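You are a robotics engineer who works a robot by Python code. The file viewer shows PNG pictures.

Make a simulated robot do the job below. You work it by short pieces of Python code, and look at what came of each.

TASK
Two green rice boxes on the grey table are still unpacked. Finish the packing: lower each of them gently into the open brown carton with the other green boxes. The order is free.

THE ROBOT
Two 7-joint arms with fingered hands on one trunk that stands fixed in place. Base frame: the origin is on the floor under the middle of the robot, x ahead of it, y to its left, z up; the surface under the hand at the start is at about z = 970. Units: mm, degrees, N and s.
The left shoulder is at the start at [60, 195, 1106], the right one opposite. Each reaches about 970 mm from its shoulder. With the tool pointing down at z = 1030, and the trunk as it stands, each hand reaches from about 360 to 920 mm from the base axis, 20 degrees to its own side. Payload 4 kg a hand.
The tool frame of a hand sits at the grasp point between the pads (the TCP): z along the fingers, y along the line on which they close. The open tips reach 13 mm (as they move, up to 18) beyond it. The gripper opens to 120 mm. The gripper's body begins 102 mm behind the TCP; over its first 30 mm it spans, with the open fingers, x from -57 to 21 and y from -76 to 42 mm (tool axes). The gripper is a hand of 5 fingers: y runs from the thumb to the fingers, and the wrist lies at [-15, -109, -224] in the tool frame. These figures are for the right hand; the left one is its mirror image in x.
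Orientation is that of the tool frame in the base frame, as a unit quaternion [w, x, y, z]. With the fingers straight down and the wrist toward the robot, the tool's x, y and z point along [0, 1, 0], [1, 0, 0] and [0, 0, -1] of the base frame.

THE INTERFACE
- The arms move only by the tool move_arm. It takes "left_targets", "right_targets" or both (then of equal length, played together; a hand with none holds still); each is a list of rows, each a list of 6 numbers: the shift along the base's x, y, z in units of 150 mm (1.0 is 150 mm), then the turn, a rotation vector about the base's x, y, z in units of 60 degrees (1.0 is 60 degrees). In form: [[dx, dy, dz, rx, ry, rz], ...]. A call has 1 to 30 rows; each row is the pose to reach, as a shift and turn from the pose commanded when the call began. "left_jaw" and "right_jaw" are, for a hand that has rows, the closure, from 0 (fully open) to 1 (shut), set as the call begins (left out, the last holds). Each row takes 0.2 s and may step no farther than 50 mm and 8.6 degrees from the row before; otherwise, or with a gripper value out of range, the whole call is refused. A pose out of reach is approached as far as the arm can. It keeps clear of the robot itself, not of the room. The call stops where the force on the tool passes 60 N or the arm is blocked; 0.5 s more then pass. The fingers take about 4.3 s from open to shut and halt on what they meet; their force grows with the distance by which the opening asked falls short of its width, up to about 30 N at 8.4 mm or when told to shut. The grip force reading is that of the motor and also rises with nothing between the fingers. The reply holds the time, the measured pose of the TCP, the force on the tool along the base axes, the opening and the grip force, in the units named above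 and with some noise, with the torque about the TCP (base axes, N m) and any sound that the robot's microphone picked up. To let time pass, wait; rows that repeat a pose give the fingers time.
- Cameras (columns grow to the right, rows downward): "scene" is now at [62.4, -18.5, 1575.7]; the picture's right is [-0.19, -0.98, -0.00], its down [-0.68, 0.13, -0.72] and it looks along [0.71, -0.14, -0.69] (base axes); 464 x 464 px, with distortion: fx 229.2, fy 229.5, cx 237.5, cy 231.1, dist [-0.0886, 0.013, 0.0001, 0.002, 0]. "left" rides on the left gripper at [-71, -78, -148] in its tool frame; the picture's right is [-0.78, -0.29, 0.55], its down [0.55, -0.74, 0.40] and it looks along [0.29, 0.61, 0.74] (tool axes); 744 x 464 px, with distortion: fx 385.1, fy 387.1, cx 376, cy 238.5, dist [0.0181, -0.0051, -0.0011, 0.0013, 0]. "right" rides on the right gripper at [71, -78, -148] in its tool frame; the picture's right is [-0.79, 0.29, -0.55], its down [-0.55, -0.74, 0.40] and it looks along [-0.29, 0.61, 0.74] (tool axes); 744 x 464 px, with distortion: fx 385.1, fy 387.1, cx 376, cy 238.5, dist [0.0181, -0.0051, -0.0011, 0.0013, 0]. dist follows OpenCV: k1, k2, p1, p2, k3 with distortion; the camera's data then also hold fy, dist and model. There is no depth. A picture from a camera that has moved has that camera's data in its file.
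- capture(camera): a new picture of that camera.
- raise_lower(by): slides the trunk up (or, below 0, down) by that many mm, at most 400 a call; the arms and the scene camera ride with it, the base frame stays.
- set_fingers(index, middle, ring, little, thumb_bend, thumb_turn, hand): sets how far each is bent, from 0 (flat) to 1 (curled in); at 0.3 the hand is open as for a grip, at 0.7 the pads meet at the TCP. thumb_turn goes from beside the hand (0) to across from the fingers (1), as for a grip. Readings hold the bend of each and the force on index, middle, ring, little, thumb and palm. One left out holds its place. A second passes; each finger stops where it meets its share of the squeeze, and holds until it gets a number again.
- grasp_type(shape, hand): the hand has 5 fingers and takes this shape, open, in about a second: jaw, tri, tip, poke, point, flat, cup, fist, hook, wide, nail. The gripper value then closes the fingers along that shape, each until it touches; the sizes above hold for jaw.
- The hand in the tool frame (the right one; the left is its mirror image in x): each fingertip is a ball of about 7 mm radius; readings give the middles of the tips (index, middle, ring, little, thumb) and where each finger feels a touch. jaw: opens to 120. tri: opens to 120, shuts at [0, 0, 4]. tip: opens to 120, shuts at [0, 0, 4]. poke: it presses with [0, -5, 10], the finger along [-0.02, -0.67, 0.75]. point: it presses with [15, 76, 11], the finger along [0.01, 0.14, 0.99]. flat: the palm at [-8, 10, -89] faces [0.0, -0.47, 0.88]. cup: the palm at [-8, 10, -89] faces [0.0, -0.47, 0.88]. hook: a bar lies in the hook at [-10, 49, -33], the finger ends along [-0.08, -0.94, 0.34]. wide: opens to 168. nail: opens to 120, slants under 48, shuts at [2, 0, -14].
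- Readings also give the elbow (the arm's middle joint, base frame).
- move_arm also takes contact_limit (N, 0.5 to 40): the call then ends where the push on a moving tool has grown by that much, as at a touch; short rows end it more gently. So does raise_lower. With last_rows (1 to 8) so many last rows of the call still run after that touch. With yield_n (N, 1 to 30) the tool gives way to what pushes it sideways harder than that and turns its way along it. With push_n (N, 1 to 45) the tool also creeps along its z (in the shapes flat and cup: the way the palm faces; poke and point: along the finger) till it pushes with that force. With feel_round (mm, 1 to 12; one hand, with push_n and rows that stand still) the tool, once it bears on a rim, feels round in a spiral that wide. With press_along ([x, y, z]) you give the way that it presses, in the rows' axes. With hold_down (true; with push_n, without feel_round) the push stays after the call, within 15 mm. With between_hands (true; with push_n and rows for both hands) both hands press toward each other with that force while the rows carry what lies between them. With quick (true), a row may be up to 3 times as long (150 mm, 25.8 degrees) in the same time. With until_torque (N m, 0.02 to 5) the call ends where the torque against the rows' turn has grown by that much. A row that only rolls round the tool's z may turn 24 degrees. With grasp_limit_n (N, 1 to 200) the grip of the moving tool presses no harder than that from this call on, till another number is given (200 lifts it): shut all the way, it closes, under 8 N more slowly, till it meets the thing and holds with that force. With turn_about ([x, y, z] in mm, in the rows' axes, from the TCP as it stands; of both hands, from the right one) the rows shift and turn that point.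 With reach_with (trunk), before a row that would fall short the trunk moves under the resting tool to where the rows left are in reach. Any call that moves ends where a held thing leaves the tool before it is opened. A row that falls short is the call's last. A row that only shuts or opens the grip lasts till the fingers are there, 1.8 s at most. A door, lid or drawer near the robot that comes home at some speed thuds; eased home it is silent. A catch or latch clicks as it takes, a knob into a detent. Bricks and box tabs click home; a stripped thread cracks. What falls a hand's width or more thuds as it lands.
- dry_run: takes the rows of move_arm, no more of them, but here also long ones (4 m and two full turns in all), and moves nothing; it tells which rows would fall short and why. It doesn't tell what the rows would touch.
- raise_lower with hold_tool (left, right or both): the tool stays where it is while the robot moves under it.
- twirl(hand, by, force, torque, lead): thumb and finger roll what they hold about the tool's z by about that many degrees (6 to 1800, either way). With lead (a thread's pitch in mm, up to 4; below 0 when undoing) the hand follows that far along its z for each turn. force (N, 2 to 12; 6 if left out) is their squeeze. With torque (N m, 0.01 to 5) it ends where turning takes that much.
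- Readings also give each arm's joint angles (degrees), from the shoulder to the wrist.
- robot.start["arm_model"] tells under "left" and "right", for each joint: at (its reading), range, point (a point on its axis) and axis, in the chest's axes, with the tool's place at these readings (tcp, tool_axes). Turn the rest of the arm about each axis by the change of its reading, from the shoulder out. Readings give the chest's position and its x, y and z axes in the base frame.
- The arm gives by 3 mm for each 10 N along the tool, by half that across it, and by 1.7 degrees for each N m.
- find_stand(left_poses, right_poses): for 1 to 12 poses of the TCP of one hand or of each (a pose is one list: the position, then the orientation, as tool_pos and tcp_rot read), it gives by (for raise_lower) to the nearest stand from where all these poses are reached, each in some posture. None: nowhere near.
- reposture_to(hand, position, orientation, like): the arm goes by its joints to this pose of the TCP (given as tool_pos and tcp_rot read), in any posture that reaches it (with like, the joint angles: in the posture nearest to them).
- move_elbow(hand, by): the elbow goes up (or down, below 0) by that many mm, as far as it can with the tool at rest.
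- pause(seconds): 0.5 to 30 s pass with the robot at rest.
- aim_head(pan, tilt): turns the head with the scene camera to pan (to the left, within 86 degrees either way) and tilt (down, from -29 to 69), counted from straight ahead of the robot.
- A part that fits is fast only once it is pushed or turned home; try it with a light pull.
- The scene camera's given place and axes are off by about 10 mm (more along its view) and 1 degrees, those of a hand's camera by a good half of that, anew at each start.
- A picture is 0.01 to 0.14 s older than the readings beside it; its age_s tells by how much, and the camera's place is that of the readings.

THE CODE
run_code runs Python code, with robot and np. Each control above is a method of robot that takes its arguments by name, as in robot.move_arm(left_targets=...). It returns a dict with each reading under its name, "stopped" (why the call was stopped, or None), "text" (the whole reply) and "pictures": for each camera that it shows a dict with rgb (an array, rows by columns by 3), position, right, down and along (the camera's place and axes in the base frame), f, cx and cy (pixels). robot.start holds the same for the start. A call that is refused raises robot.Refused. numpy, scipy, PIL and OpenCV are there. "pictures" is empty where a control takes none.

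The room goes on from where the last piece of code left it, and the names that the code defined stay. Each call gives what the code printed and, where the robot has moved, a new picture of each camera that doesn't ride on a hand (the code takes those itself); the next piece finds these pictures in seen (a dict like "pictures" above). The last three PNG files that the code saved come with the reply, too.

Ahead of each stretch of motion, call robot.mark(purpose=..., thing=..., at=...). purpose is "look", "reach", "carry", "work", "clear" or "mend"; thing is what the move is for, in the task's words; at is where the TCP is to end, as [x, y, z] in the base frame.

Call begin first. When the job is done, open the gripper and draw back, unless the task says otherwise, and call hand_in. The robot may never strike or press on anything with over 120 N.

Request:
begin()

```text
The code runs in /workdir/runs/start0.
time: 0.0
left_tool_pos: [410.7, 46.2, 1426.5]
left_tcp_rot: [0.0, 0.707, 0.707, -0.001]
left_ft_force: [-0.2, 0.8, -0.2]
left_ft_torque: [0.01, -0.01, 0.04]
left_finger_gap: 119.6
left_grasp_force: 0.1
left_shape: jaw
left_bend: [0.3, 0.3, 0.3, 0.3, 0.3, 0.97]
left_finger forces: [0.1, 0.0, 0.0, 0.1, 0.0, 0.0]
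left_fingertips: [[-6.5, 66.9, 5.0], [10.8, 67.2, 5.1], [28.9, 67.4, -0.3], [42.8, 68.6, -18.4], [-0.3, -66.9, 1.8]]
left_joint angles: [-58.5, 1.2, 0.7, 83.9, -41.1, 89.5, 50.7]
left_elbow: [82.2, 278.6, 1451.0]
right_tool_pos: [405.6, -274.2, 1363.1]
right_tcp_rot: [0.0, 0.706, 0.708, -0.001]
right_ft_force: [-0.3, 0.2, -0.2]
right_ft_torque: [-0.01, -0.01, 0.0]
right_finger_gap: 119.7
right_grasp_force: 0.1
right_shape: jaw
right_bend: [0.3, 0.3, 0.3, 0.3, 0.3, 0.97]
right_finger forces: [0.1, 0.0, 0.0, 0.1, 0.0, 0.0]
right_fingertips: [[6.0, 66.7, 5.1], [-10.9, 67.4, 5.2], [-28.1, 67.6, 0.4], [-43.6, 69.5, -18.0], [0.4, -66.9, 1.3]]
right_joint angles: [13.0, -22.4, 27.4, 97.1, -16.0, 70.5, 9.7]
right_elbow: [-35.2, -273.9, 1438.8]
trunk travel left (down, up): [-528.0, 62.0]
chest position: [-0.1, 0.7, 1110.8]
chest axes: [[1.0, 0.0, -0.0005], [0.0, 1.0, 0.0003], [0.0005, -0.0003, 1.0]]
head pan, tilt: [-11.1, 43.7]
at 0 s; pictures: scene
```

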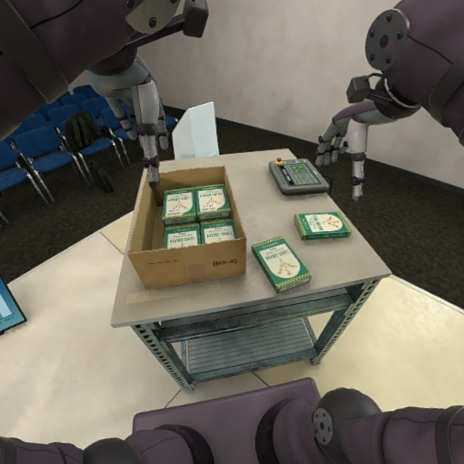

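```python
from PIL import Image
import cv2, pickle
print(robot.start.keys())
print(robot.start['arm_model'])
P={}
for c in ['scene','left','right']:
    r=robot.capture(camera=c)
    p=r['pictures'][c]; P[c]=p
    print({k:v for k,v in p.items() if k!='rgb'})
    im=Image.fromarray(p['rgb'])
    if c=='scene':
        im=im.crop((100,120,400,340)).resize((1500,1100),Image.LANCZOS)
    else: im=im.resize((1488,928),Image.LANCZOS)
    im.save(c+'.png')
```

```text
dict_keys(['stopped', 'text', 'time', 'left_tool_pos', 'left_tcp_rot', 'left_ft_force', 'left_ft_torque', 'left_finger_gap', 'left_grasp_force', 'left_shape', 'left_bend', 'left_finger forces', 'left_fingertips', 'left_joint angles', 'left_elbow', 'right_tool_pos', 'right_tcp_rot', 'right_ft_force', 'right_ft_torque', 'right_finger_gap', 'right_grasp_force', 'right_shape', 'right_bend', 'right_finger forces', 'right_fingertips', 'right_joint angles', 'right_elbow', 'trunk travel left (down, up)', 'chest position', 'chest axes', 'head pan, tilt', 'pictures', 'arm_model'])
{'left': {'at': [-58.52, 1.16, 0.68, 83.88, -41.1, 89.55, 50.74], 'range': [[-129.0, 129.0], [-84.0, 118.0], [-147.0, 147.0], [2.0, 147.0], [-164.0, 164.0], [-115.0, 115.0], [-172.0, 172.0]], 'point': [[59.5, 138.0, -159.8], [59.4, 195.0, -3.8], [60.5, 229.6, 96.1], [82.2, 279.6, 339.6], [138.3, 207.5, 416.3], [301.1, 62.4, 536.8], [343.2, 62.3, 480.9]], 'axis': [[-0.0005, 0.3432, 0.9393], [0.8529, 0.4905, -0.1788], [-0.0101, -0.327, -0.945], [0.859, 0.4809, -0.1755], [-0.51, 0.774, -0.3752], [0.6181, 0.6331, 0.466], [-0.6023, 0.0003, 0.7983]], 'slides': [False, False, False, False, False, False, False], 'tcp': [409.8, 47.3, 313.2], 'tool_axes': [[-0.0001, 1.0, -0.0004], [1.0, 0.0001, 0.0005], [0.0005, -0.0004, -1.0]]}, 'right': {'at': [13.04, -22.41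, 27.37, 97.15, -16.03, 70.54, 9.71], 'range': [[-129.0, 129.0], [-84.0, 118.0], [-147.0, 147.0], [2.0, 147.0], [-164.0, 164.0], [-115.0, 115.0], [-172.0, 172.0]], 'point': [[59.5, -137.3, -159.8], [59.4, -194.3, -3.6], [20.1, -219.2, 91.3], [-37.6, -272.4, 328.1], [59.5, -262.6, 396.8], [294.9, -288.3, 474.0], [337.0, -288.3, 418.1]], 'axis': [[0.0005, 0.3426, -0.9395], [0.2255, 0.9153, 0.3339], [-0.3719, -0.2359, 0.8978], [-0.2138, 0.9629, 0.1644], [0.9426, 0.1591, 0.2937], [-0.1346, 0.9856, -0.102], [0.6022, -0.0004, -0.7984]], 'slides': [False, False, False, False, False, False, False], 'tcp': [403.6, -273.4, 250.4], 'tool_axes': [[0.0001, 1.0, -0.0004], [1.0, -0.0001, 0.0004], [0.0004, -0.0004, -1.0]]}}
{'position': array([  62.4,  -18.5, 1575.7]), 'right': array([-1.929e-01, -9.812e-01, -2.000e-04]), 'down': array([-0.6783,  0.1335, -0.7225]), 'along': array([ 0.709 , -0.1392, -0.6914]), 'f': 229.2, 'cx': 237.5, 'cy': 231.1, 'fy': 229.5, 'dist': array([-0.0886,  0.013 ,  0.0001,  0.002 ,  0.    ]), 'model': 'radial', 'age_s': 0.043}
{'position': array([ 334.2,  -23.3, 1574.8]), 'right': array([-0.2913, -0.7843, -0.5476]), 'down': array([-0.7349,  0.55  , -0.3968]), 'along': array([ 0.6124,  0.2868, -0.7367]), 'f': 385.1, 'cx': 376.0, 'cy': 238.5, 'fy': 387.1, 'dist': array([ 0.0181, -0.0051, -0.0011,  0.0013,  0.    ]), 'model': 'radial', 'age_s': 0.025}
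{'position': array([ 327.1, -204.5, 1510.6]), 'right': array([ 0.2903, -0.7858,  0.5461]), 'down': array([-0.7351, -0.5484, -0.3984]), 'along': array([ 0.6126, -0.2857, -0.7369]), 'f': 385.1, 'cx': 376.0, 'cy': 238.5, 'fy': 387.1, 'dist': array([ 0.0181, -0.0051, -0.0011,  0.0013,  0.    ]), 'model': 'radial', 'age_s': 0.041}
at 0 s; pictures: scene.png, left.png, right.png
```

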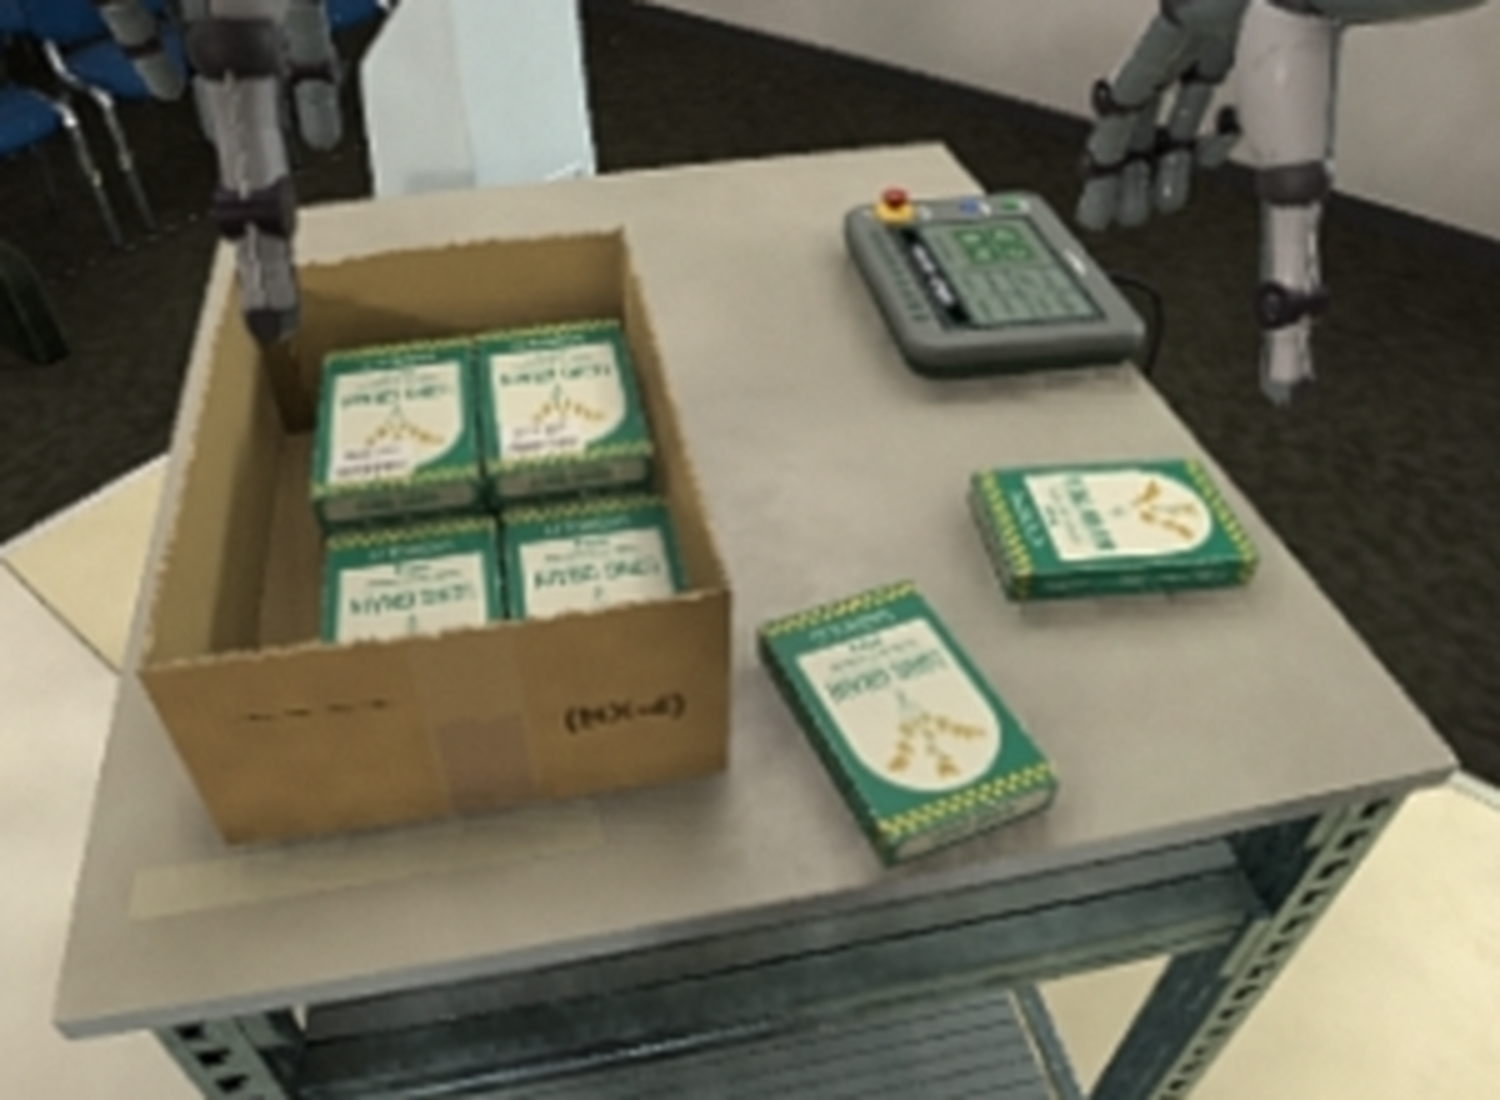

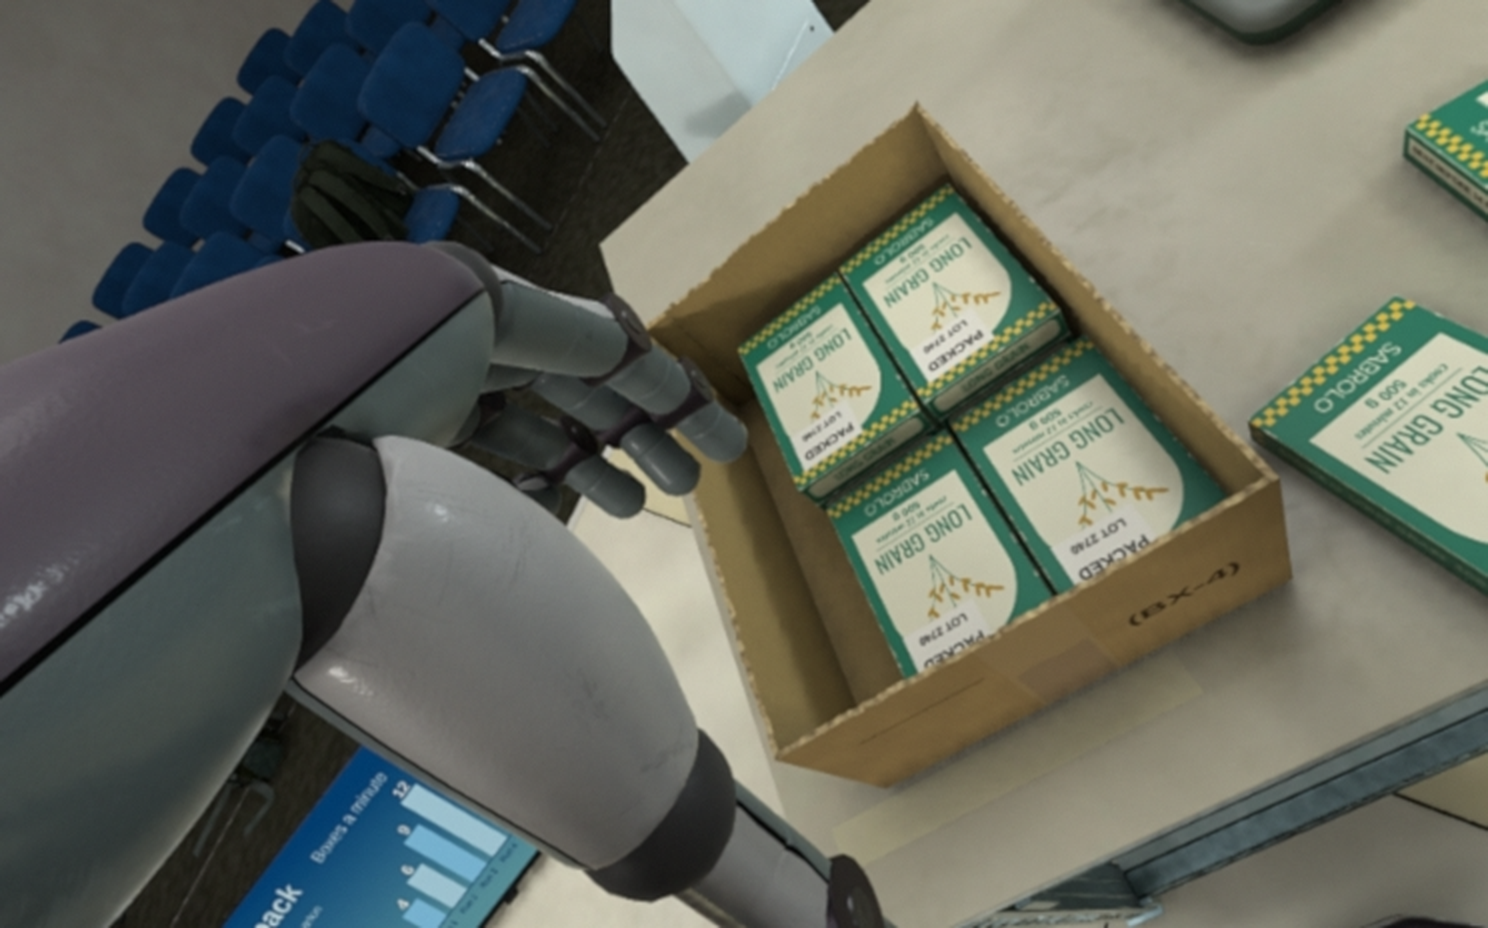

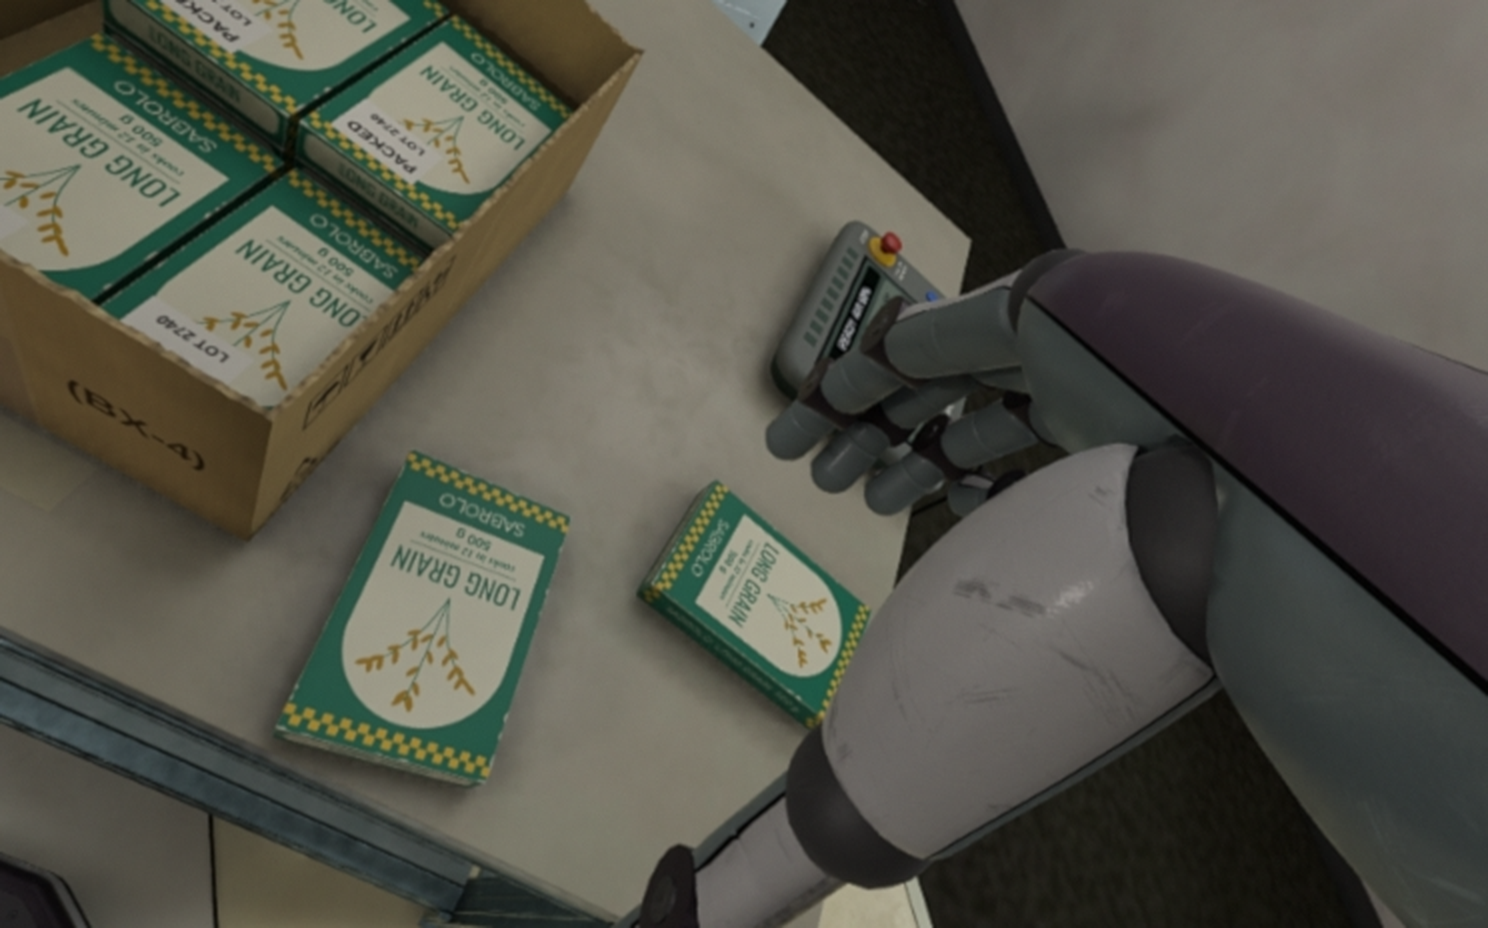

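```python
from scipy.spatial.transform import Rotation as R
from scipy.optimize import least_squares
def K(p): return np.array([[p['f'],0,p['cx']],[0,p['fy'],p['cy']],[0,0,1.]])
def Rc(p):
    M=np.array([p['right'],p['down'],p['along']]).T
    u,s,vt=np.linalg.svd(M); return u@vt
def ray(p,uv):
    n=cv2.undistortPoints(np.array([[uv]],float),K(p),np.array(p['dist'],float))[0,0]
    d=Rc(p)@np.array([n[0],n[1],1.]); return np.array(p['position'],float),d/np.linalg.norm(d)
def onz(p,uv,z):
    o,d=ray(p,uv); return o+d*(z-o[2])/d[2]
def proj(p,X):
    X=np.atleast_2d(np.array(X,float)); Xc=(X-p['position'])@Rc(p)
    return cv2.projectPoints(Xc,np.zeros(3),np.zeros(3),K(p),np.array(p['dist'],float))[0][:,0]
def tri(obs):
    A=np.zeros((3,3));b=np.zeros(3);rs=[]
    for p,uv in obs:
        o,d=ray(p,uv);M=np.eye(3)-np.outer(d,d);A+=M;b+=M@o;rs.append((o,M))
    X=np.linalg.solve(A,b)
    return X,[round(float(np.linalg.norm(M@(X-o))),1) for o,M in rs]
S=lambda x,y:(P['scene'],(100+(x+.5)/5-.5,120+(y+.5)/5-.5))
L=lambda x,y:(P['left'],((x+.5)/2-.5,(y+.5)/2-.5))
Rr=lambda x,y:(P['right'],((x+.5)/2-.5,(y+.5)/2-.5))
pts={
'carton top near right':[S(729,591),L(1277,476),Rr(270,414)],
'carton top far right':[S(624,230),L(917,102),Rr(642,50)],
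'carton top near left':[S(139,667),L(778,757)],
'carton bot near right':[S(727,768),L(1291,577),Rr(248,540)],
'carton bot near left':[S(226,843),L(887,787)],
'A far left':[S(757,631),L(1251,421),Rr(411,451)],
'A far right':[S(913,580),L(1400,295),Rr(570,517)],
'A near left':[S(887,842),Rr(277,727)],
'A near right':[S(1057,772),Rr(488,780)],
'B far left':[S(971,472),Rr(717,481)],
'B near left':[S(1012,574),L(1406,128),Rr(641,586)],
'B near right':[S(1259,558)],
'B far right':[S(1198,459),Rr(872,607)],
'far right box, far right':[S(619,320),L(948,183)],
'far right box, far left':[S(474,337),L(840,270),Rr(455,15)],
'far right box, near left':[S(487,471),L(927,401),Rr(299,122)],
'far left box, near left':[S(311,494),L(799,490)],
'far left box, far left':[S(325,355),L(739,349)],
'near right box, far left':[S(503,513),L(950,422),Rr(294,168)],
'near left box, far left':[S(325,540),L(826,511),Rr(98,35)],
'near right box, far right':[S(662,495),L(1088,339)],
'table far right':[S(943,142),Rr(971,240)],
'table far left':[S(222,222),L(600,244)],
}
np.set_printoptions(precision=1,suppress=True)
for k,o in pts.items():
    if len(o)>1: print(k,*tri(o))
```

```text
carton top near right [ 500.9 -120.4 1128.2] [8.9, 1.9, 8.3]
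carton top far right [ 953.4 -126.7 1117.8] [14.3, 5.4, 9.2]
carton top near left [ 501.8  199.5 1125.4] [6.4, 6.4]
carton bot near right [ 499.7 -121.7  961.8] [8.7, 1.3, 7.5]
carton bot near left [501.2 201.3 955.5] [6.2, 6.2]
A far left [ 602.5 -166.7  976.9] [9.0, 1.7, 8.5]
A far right [ 623.5 -287.7  982.8] [10.2, 2.2, 8.7]
A near left [ 409.4 -200.4  985.8] [6.6, 6.6]
A near right [ 433.5 -320.5  987.9] [5.5, 5.5]
B far left [ 743.3 -386.4  971. ] [5.8, 5.8]
B near left [ 656.3 -368.4  977.2] [36.1, 71.7, 38.6]
B far right [ 733.  -593.   960.1] [7.1, 7.1]
far right box, far right [ 990.5 -125.9  992.8] [6.9, 6.9]
far right box, far left [ 922.6   10.4 1047.3] [13.7, 5.3, 9.7]
far right box, near left [ 722.5    8.8 1056.7] [10.3, 3.3, 7.2]
far left box, near left [ 730.8  138.3 1043. ] [8.2, 8.2]
far left box, far left [ 946.2  141.8 1023.2] [9.2, 9.2]
near right box, far left [ 716.3    3.4 1021.6] [12.1, 4.5, 7.9]
near left box, far left [ 713.2  133.6 1020.4] [11.6, 5.1, 7.8]
near right box, far right [ 730.1 -123.9  995.4] [4.0, 4.0]
table far right [1369.  -595.6  977.7] [9.7, 9.7]
table far left [1497.4  327.   899.8] [14.7, 14.7]
at 0 s; pictures: none, as the robot has not moved
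```

```python
from PIL import ImageDraw
def cap(c,n=4):
    ps=[robot.capture(camera=c)['pictures'][c] for _ in range(n)]
    p=dict(ps[-1]); p['rgb']=np.mean([q['rgb'] for q in ps],0).round().astype(np.uint8)
    for k in ['position','right','down','along']: p[k]=np.mean([q[k] for q in ps],0)
    return p
def zooms(p,uvs,name,h=14,s=12,cols=4,marks=None):
    n=len(uvs);W=(2*h)*s;rows=(n+cols-1)//cols
    out=Image.new('RGB',(cols*(W+30),rows*(W+20)),'white');d=ImageDraw.Draw(out)
    for i,(u,v) in enumerate(uvs):
        u0=int(round(u))-h;v0=int(round(v))-h
        im=Image.fromarray(p['rgb']).crop((u0,v0,u0+2*h,v0+2*h)).resize((W,W),Image.BICUBIC)
        a=np.array(im).astype(float);a=255*(a/max(a.max(),1))**0.8;im=Image.fromarray(a.astype(np.uint8))
        ox=(i%cols)*(W+30)+28;oy=(i//cols)*(W+20)+16
        out.paste(im,(ox,oy))
        for k in range(2*h):
            if (u0+k)%5==0: x=ox+(k+.5)*s;d.line([x,oy-3,x,oy+5],fill='red');d.text((x-8,oy-15),str(u0+k),fill='black')
            if (v0+k)%5==0: y=oy+(k+.5)*s;d.line([ox-3,y,ox+5,y],fill='red');d.text((ox-26,y-5),str(v0+k),fill='black')
        x=ox+(u-u0+.5)*s;y=oy+(v-v0+.5)*s
        d.ellipse([x-2,y-2,x+2,y+2],fill='red');d.text((ox+8,oy+8),str(i),fill='red')
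    out.save(name)
P0={c:cap(c) for c in ['scene','left','right']}
P=P0
for c in P:
    im=Image.fromarray(P[c]['rgb']).resize((P[c]['rgb'].shape[1]*3,P[c]['rgb'].shape[0]*3),Image.BICUBIC);d=ImageDraw.Draw(im)
    for h in ['left','right']:
        q=robot.start[h+'_tcp_rot'];Rt=R.from_quat([*q[1:],q[0]])
        X=Rt.apply(robot.start[h+'_fingertips'])+robot.start[h+'_tool_pos']
        if c in('scene',h):
            uv=proj(P[c],X);print(c,h,uv)
            for (u,v),x in zip(uv,X):
                r=7*P[c]['f']/((x-P[c]['position'])@P[c]['along'])*3
                u=(u+.5)*3;v=(v+.5)*3
                d.ellipse([u-r,v-r,u+r,v+r],outline='red')
    if c=='scene': im=im.crop((200,150,1200,700)).resize((2000,1100),Image.BICUBIC)
    elif c=='left': im=im.crop((700,450,1300,900)).resize((1200,900),Image.BICUBIC)
    else: im=im.crop((1050,450,1650,900)).resize((1200,900),Image.BICUBIC)
    im.save(c+'.png')
```

```text
scene left [[159.7 138.7]
 [149.8 139.8]
 [138.6 137.8]
 [127.6 128. ]
 [148.2 175.3]]
scene right [[316.  158.2]
 [323.1 157.5]
 [330.9 154.8]
 [339.3 145.8]
 [354.1 191.5]]
left left [[363.3 221. ]
 [340.3 237.6]
 [311.1 250.8]
 [270.9 250.5]
 [447.6 497.2]]
right right [[391.2 219. ]
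 [413.9 234.5]
 [441.3 247.1]
 [484.  246.9]
 [310.4 491.5]]
at 0 s; pictures: scene.png, left.png, right.png
```

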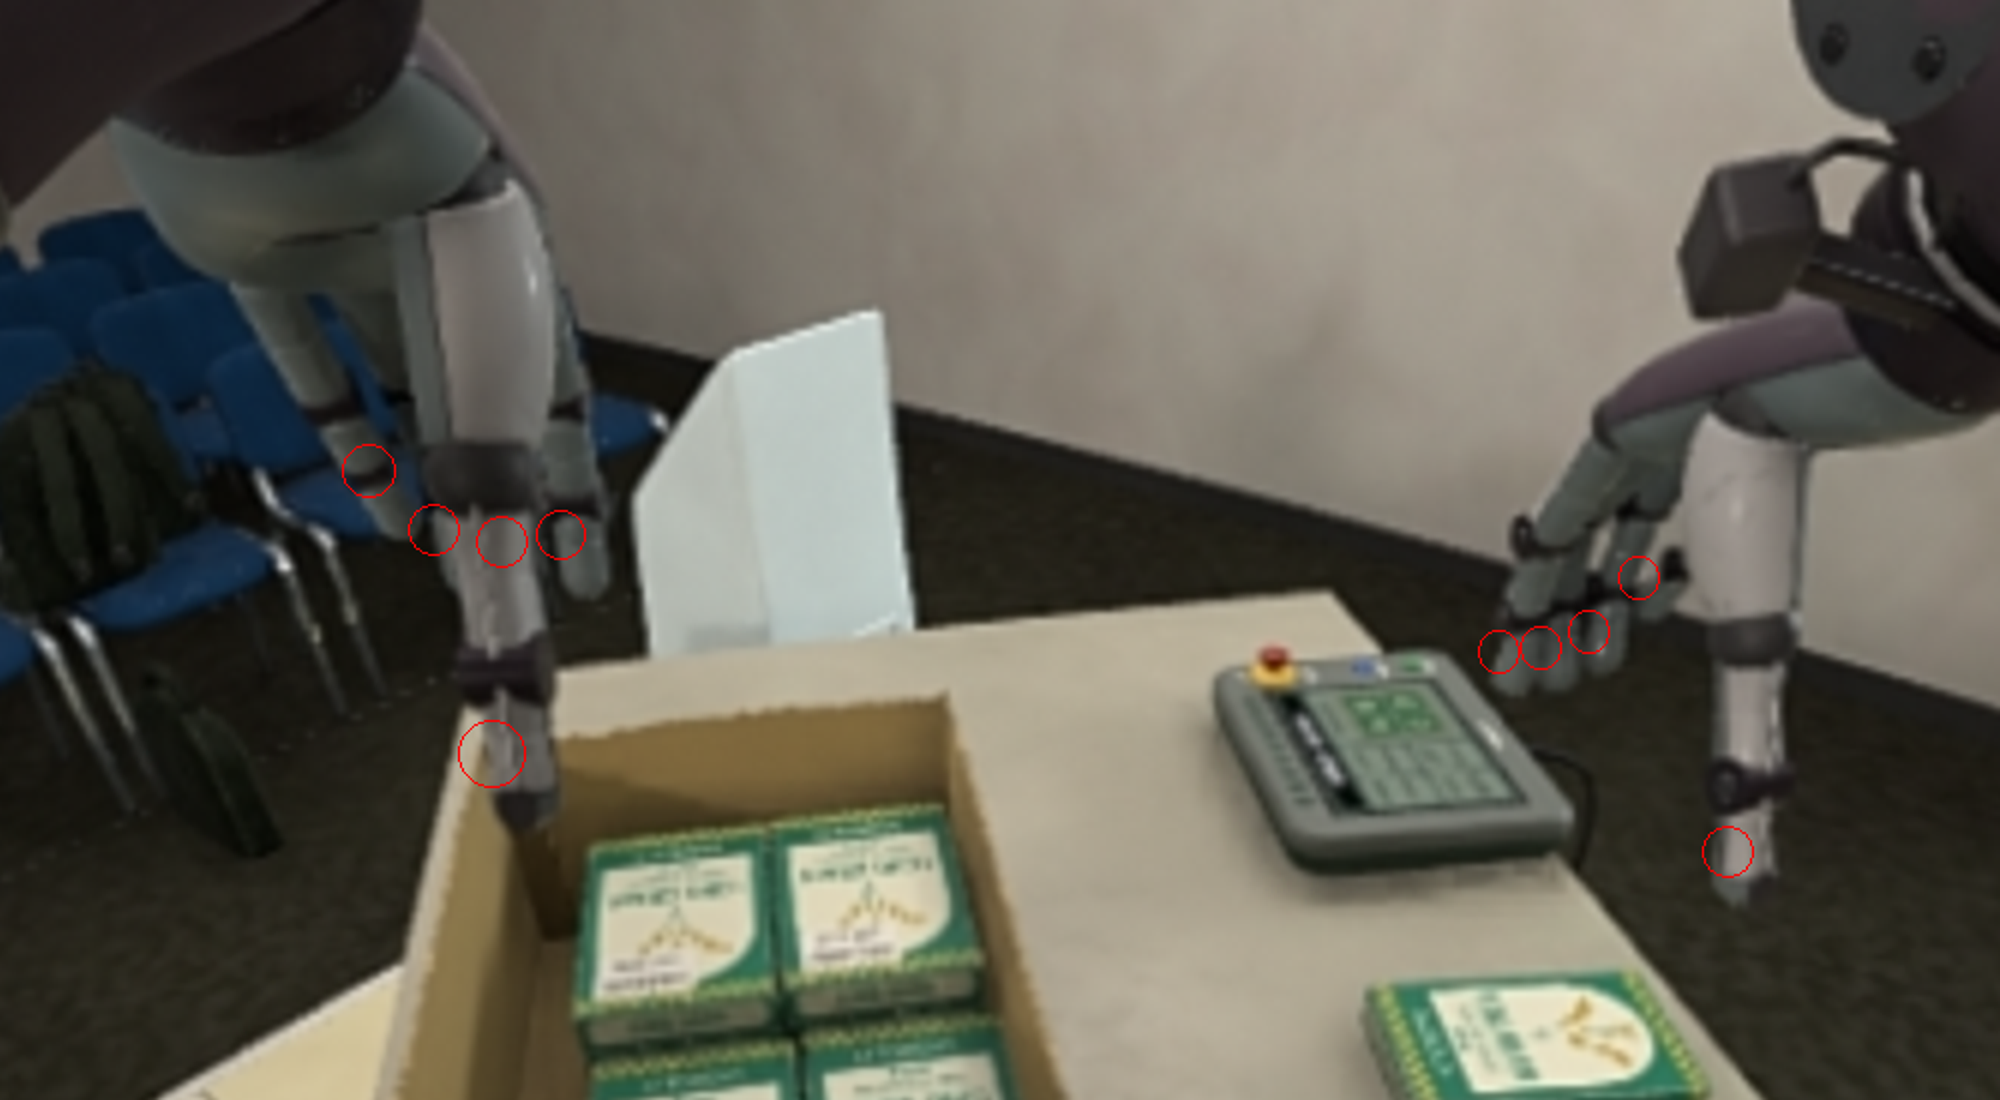

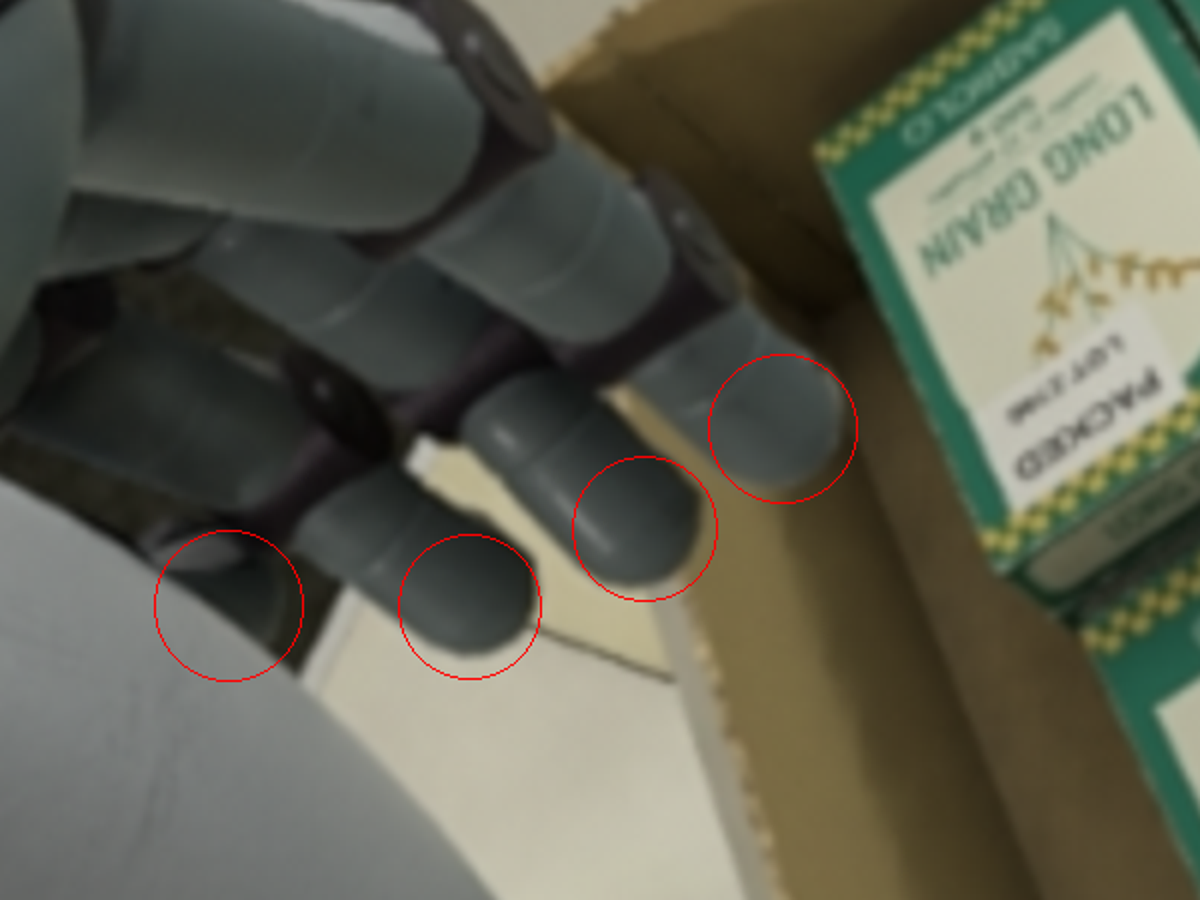

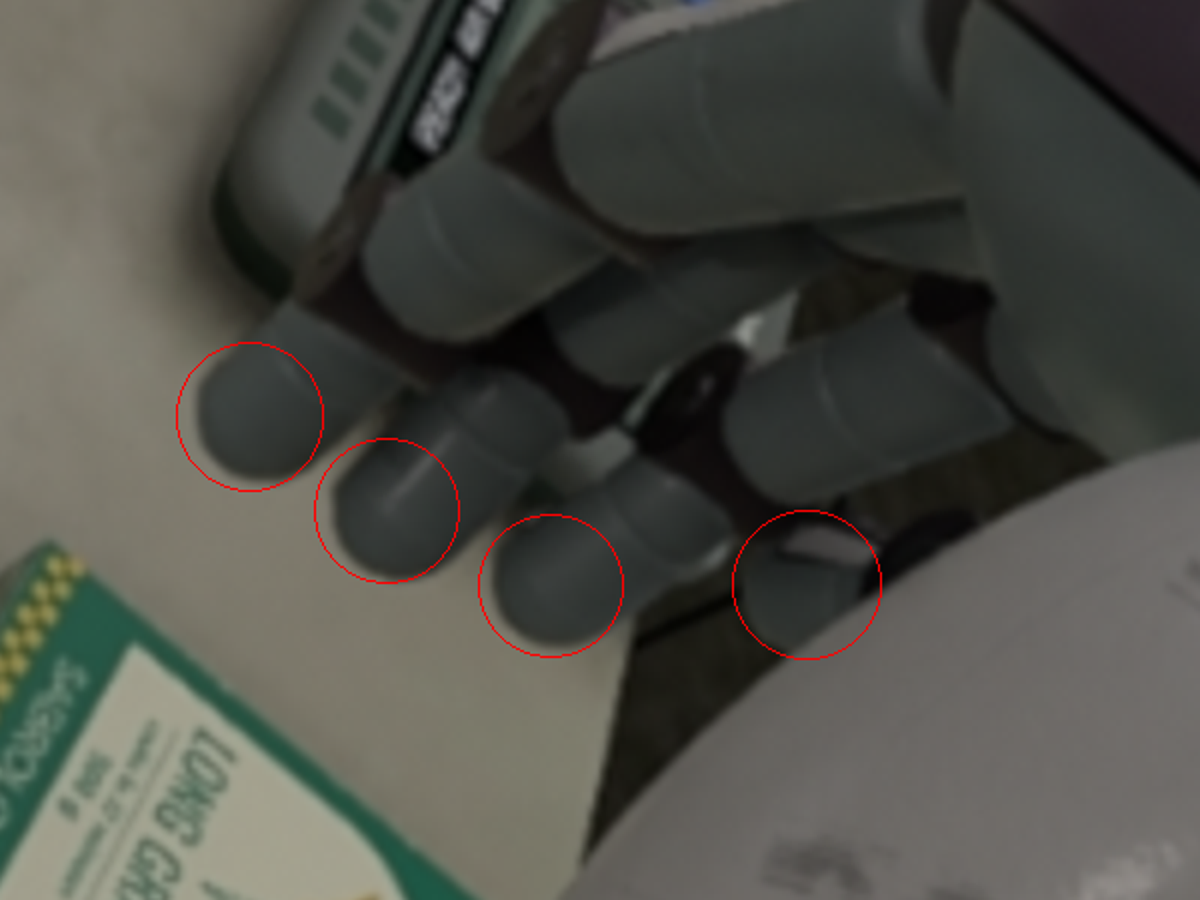

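```python
sc={'cNRt':(729,591),'cFRt':(624,230),'cNLt':(139,667),'cNRb':(727,768),'cNLb':(226,843),'AFL':(757,631),'AFR':(913,580),'ANL':(887,842),'ANR':(1057,772),'BFL':(971,472),'BNL':(1012,574),'BNR':(1259,558),'BFR':(1198,459),'tFR':(943,142),'tNR':(1457,762),'tNL':(52,1020)}
lf={'cNRt':(1277,476),'cFRt':(917,102),'cNLt':(778,757),'cNRb':(1291,577),'cNLb':(887,787),'AFL':(1251,421),'AFR':(1400,295),'BFL':(1406,128),'frFR':(948,183),'frFL':(840,270),'frNL':(927,401),'flNL':(799,490),'flFL':(739,349),'nrFL':(950,422),'nlFL':(826,511),'nrFR':(1088,339)}
rt={'cNRt':(270,414),'cFRt':(642,50),'cNRb':(248,540),'AFL':(411,451),'AFR':(570,517),'ANL':(277,727),'ANR':(488,780),'BFL':(717,481),'BNL':(641,586),'BFR':(872,607),'frFL':(455,15),'frNL':(299,122),'nrFL':(294,168),'nlFL':(98,35),'tFR':(971,240),'BNR':(815,727)}
zooms(P['scene'],[S(*v)[1] for v in sc.values()],'scene.png',h=10,s=16)
zooms(P['left'],[L(*v)[1] for v in lf.values()],'left.png')
zooms(P['right'],[Rr(*v)[1] for v in rt.values()],'right.png')
```

```text
at 0 s; pictures: scene.png, left.png, right.png
```

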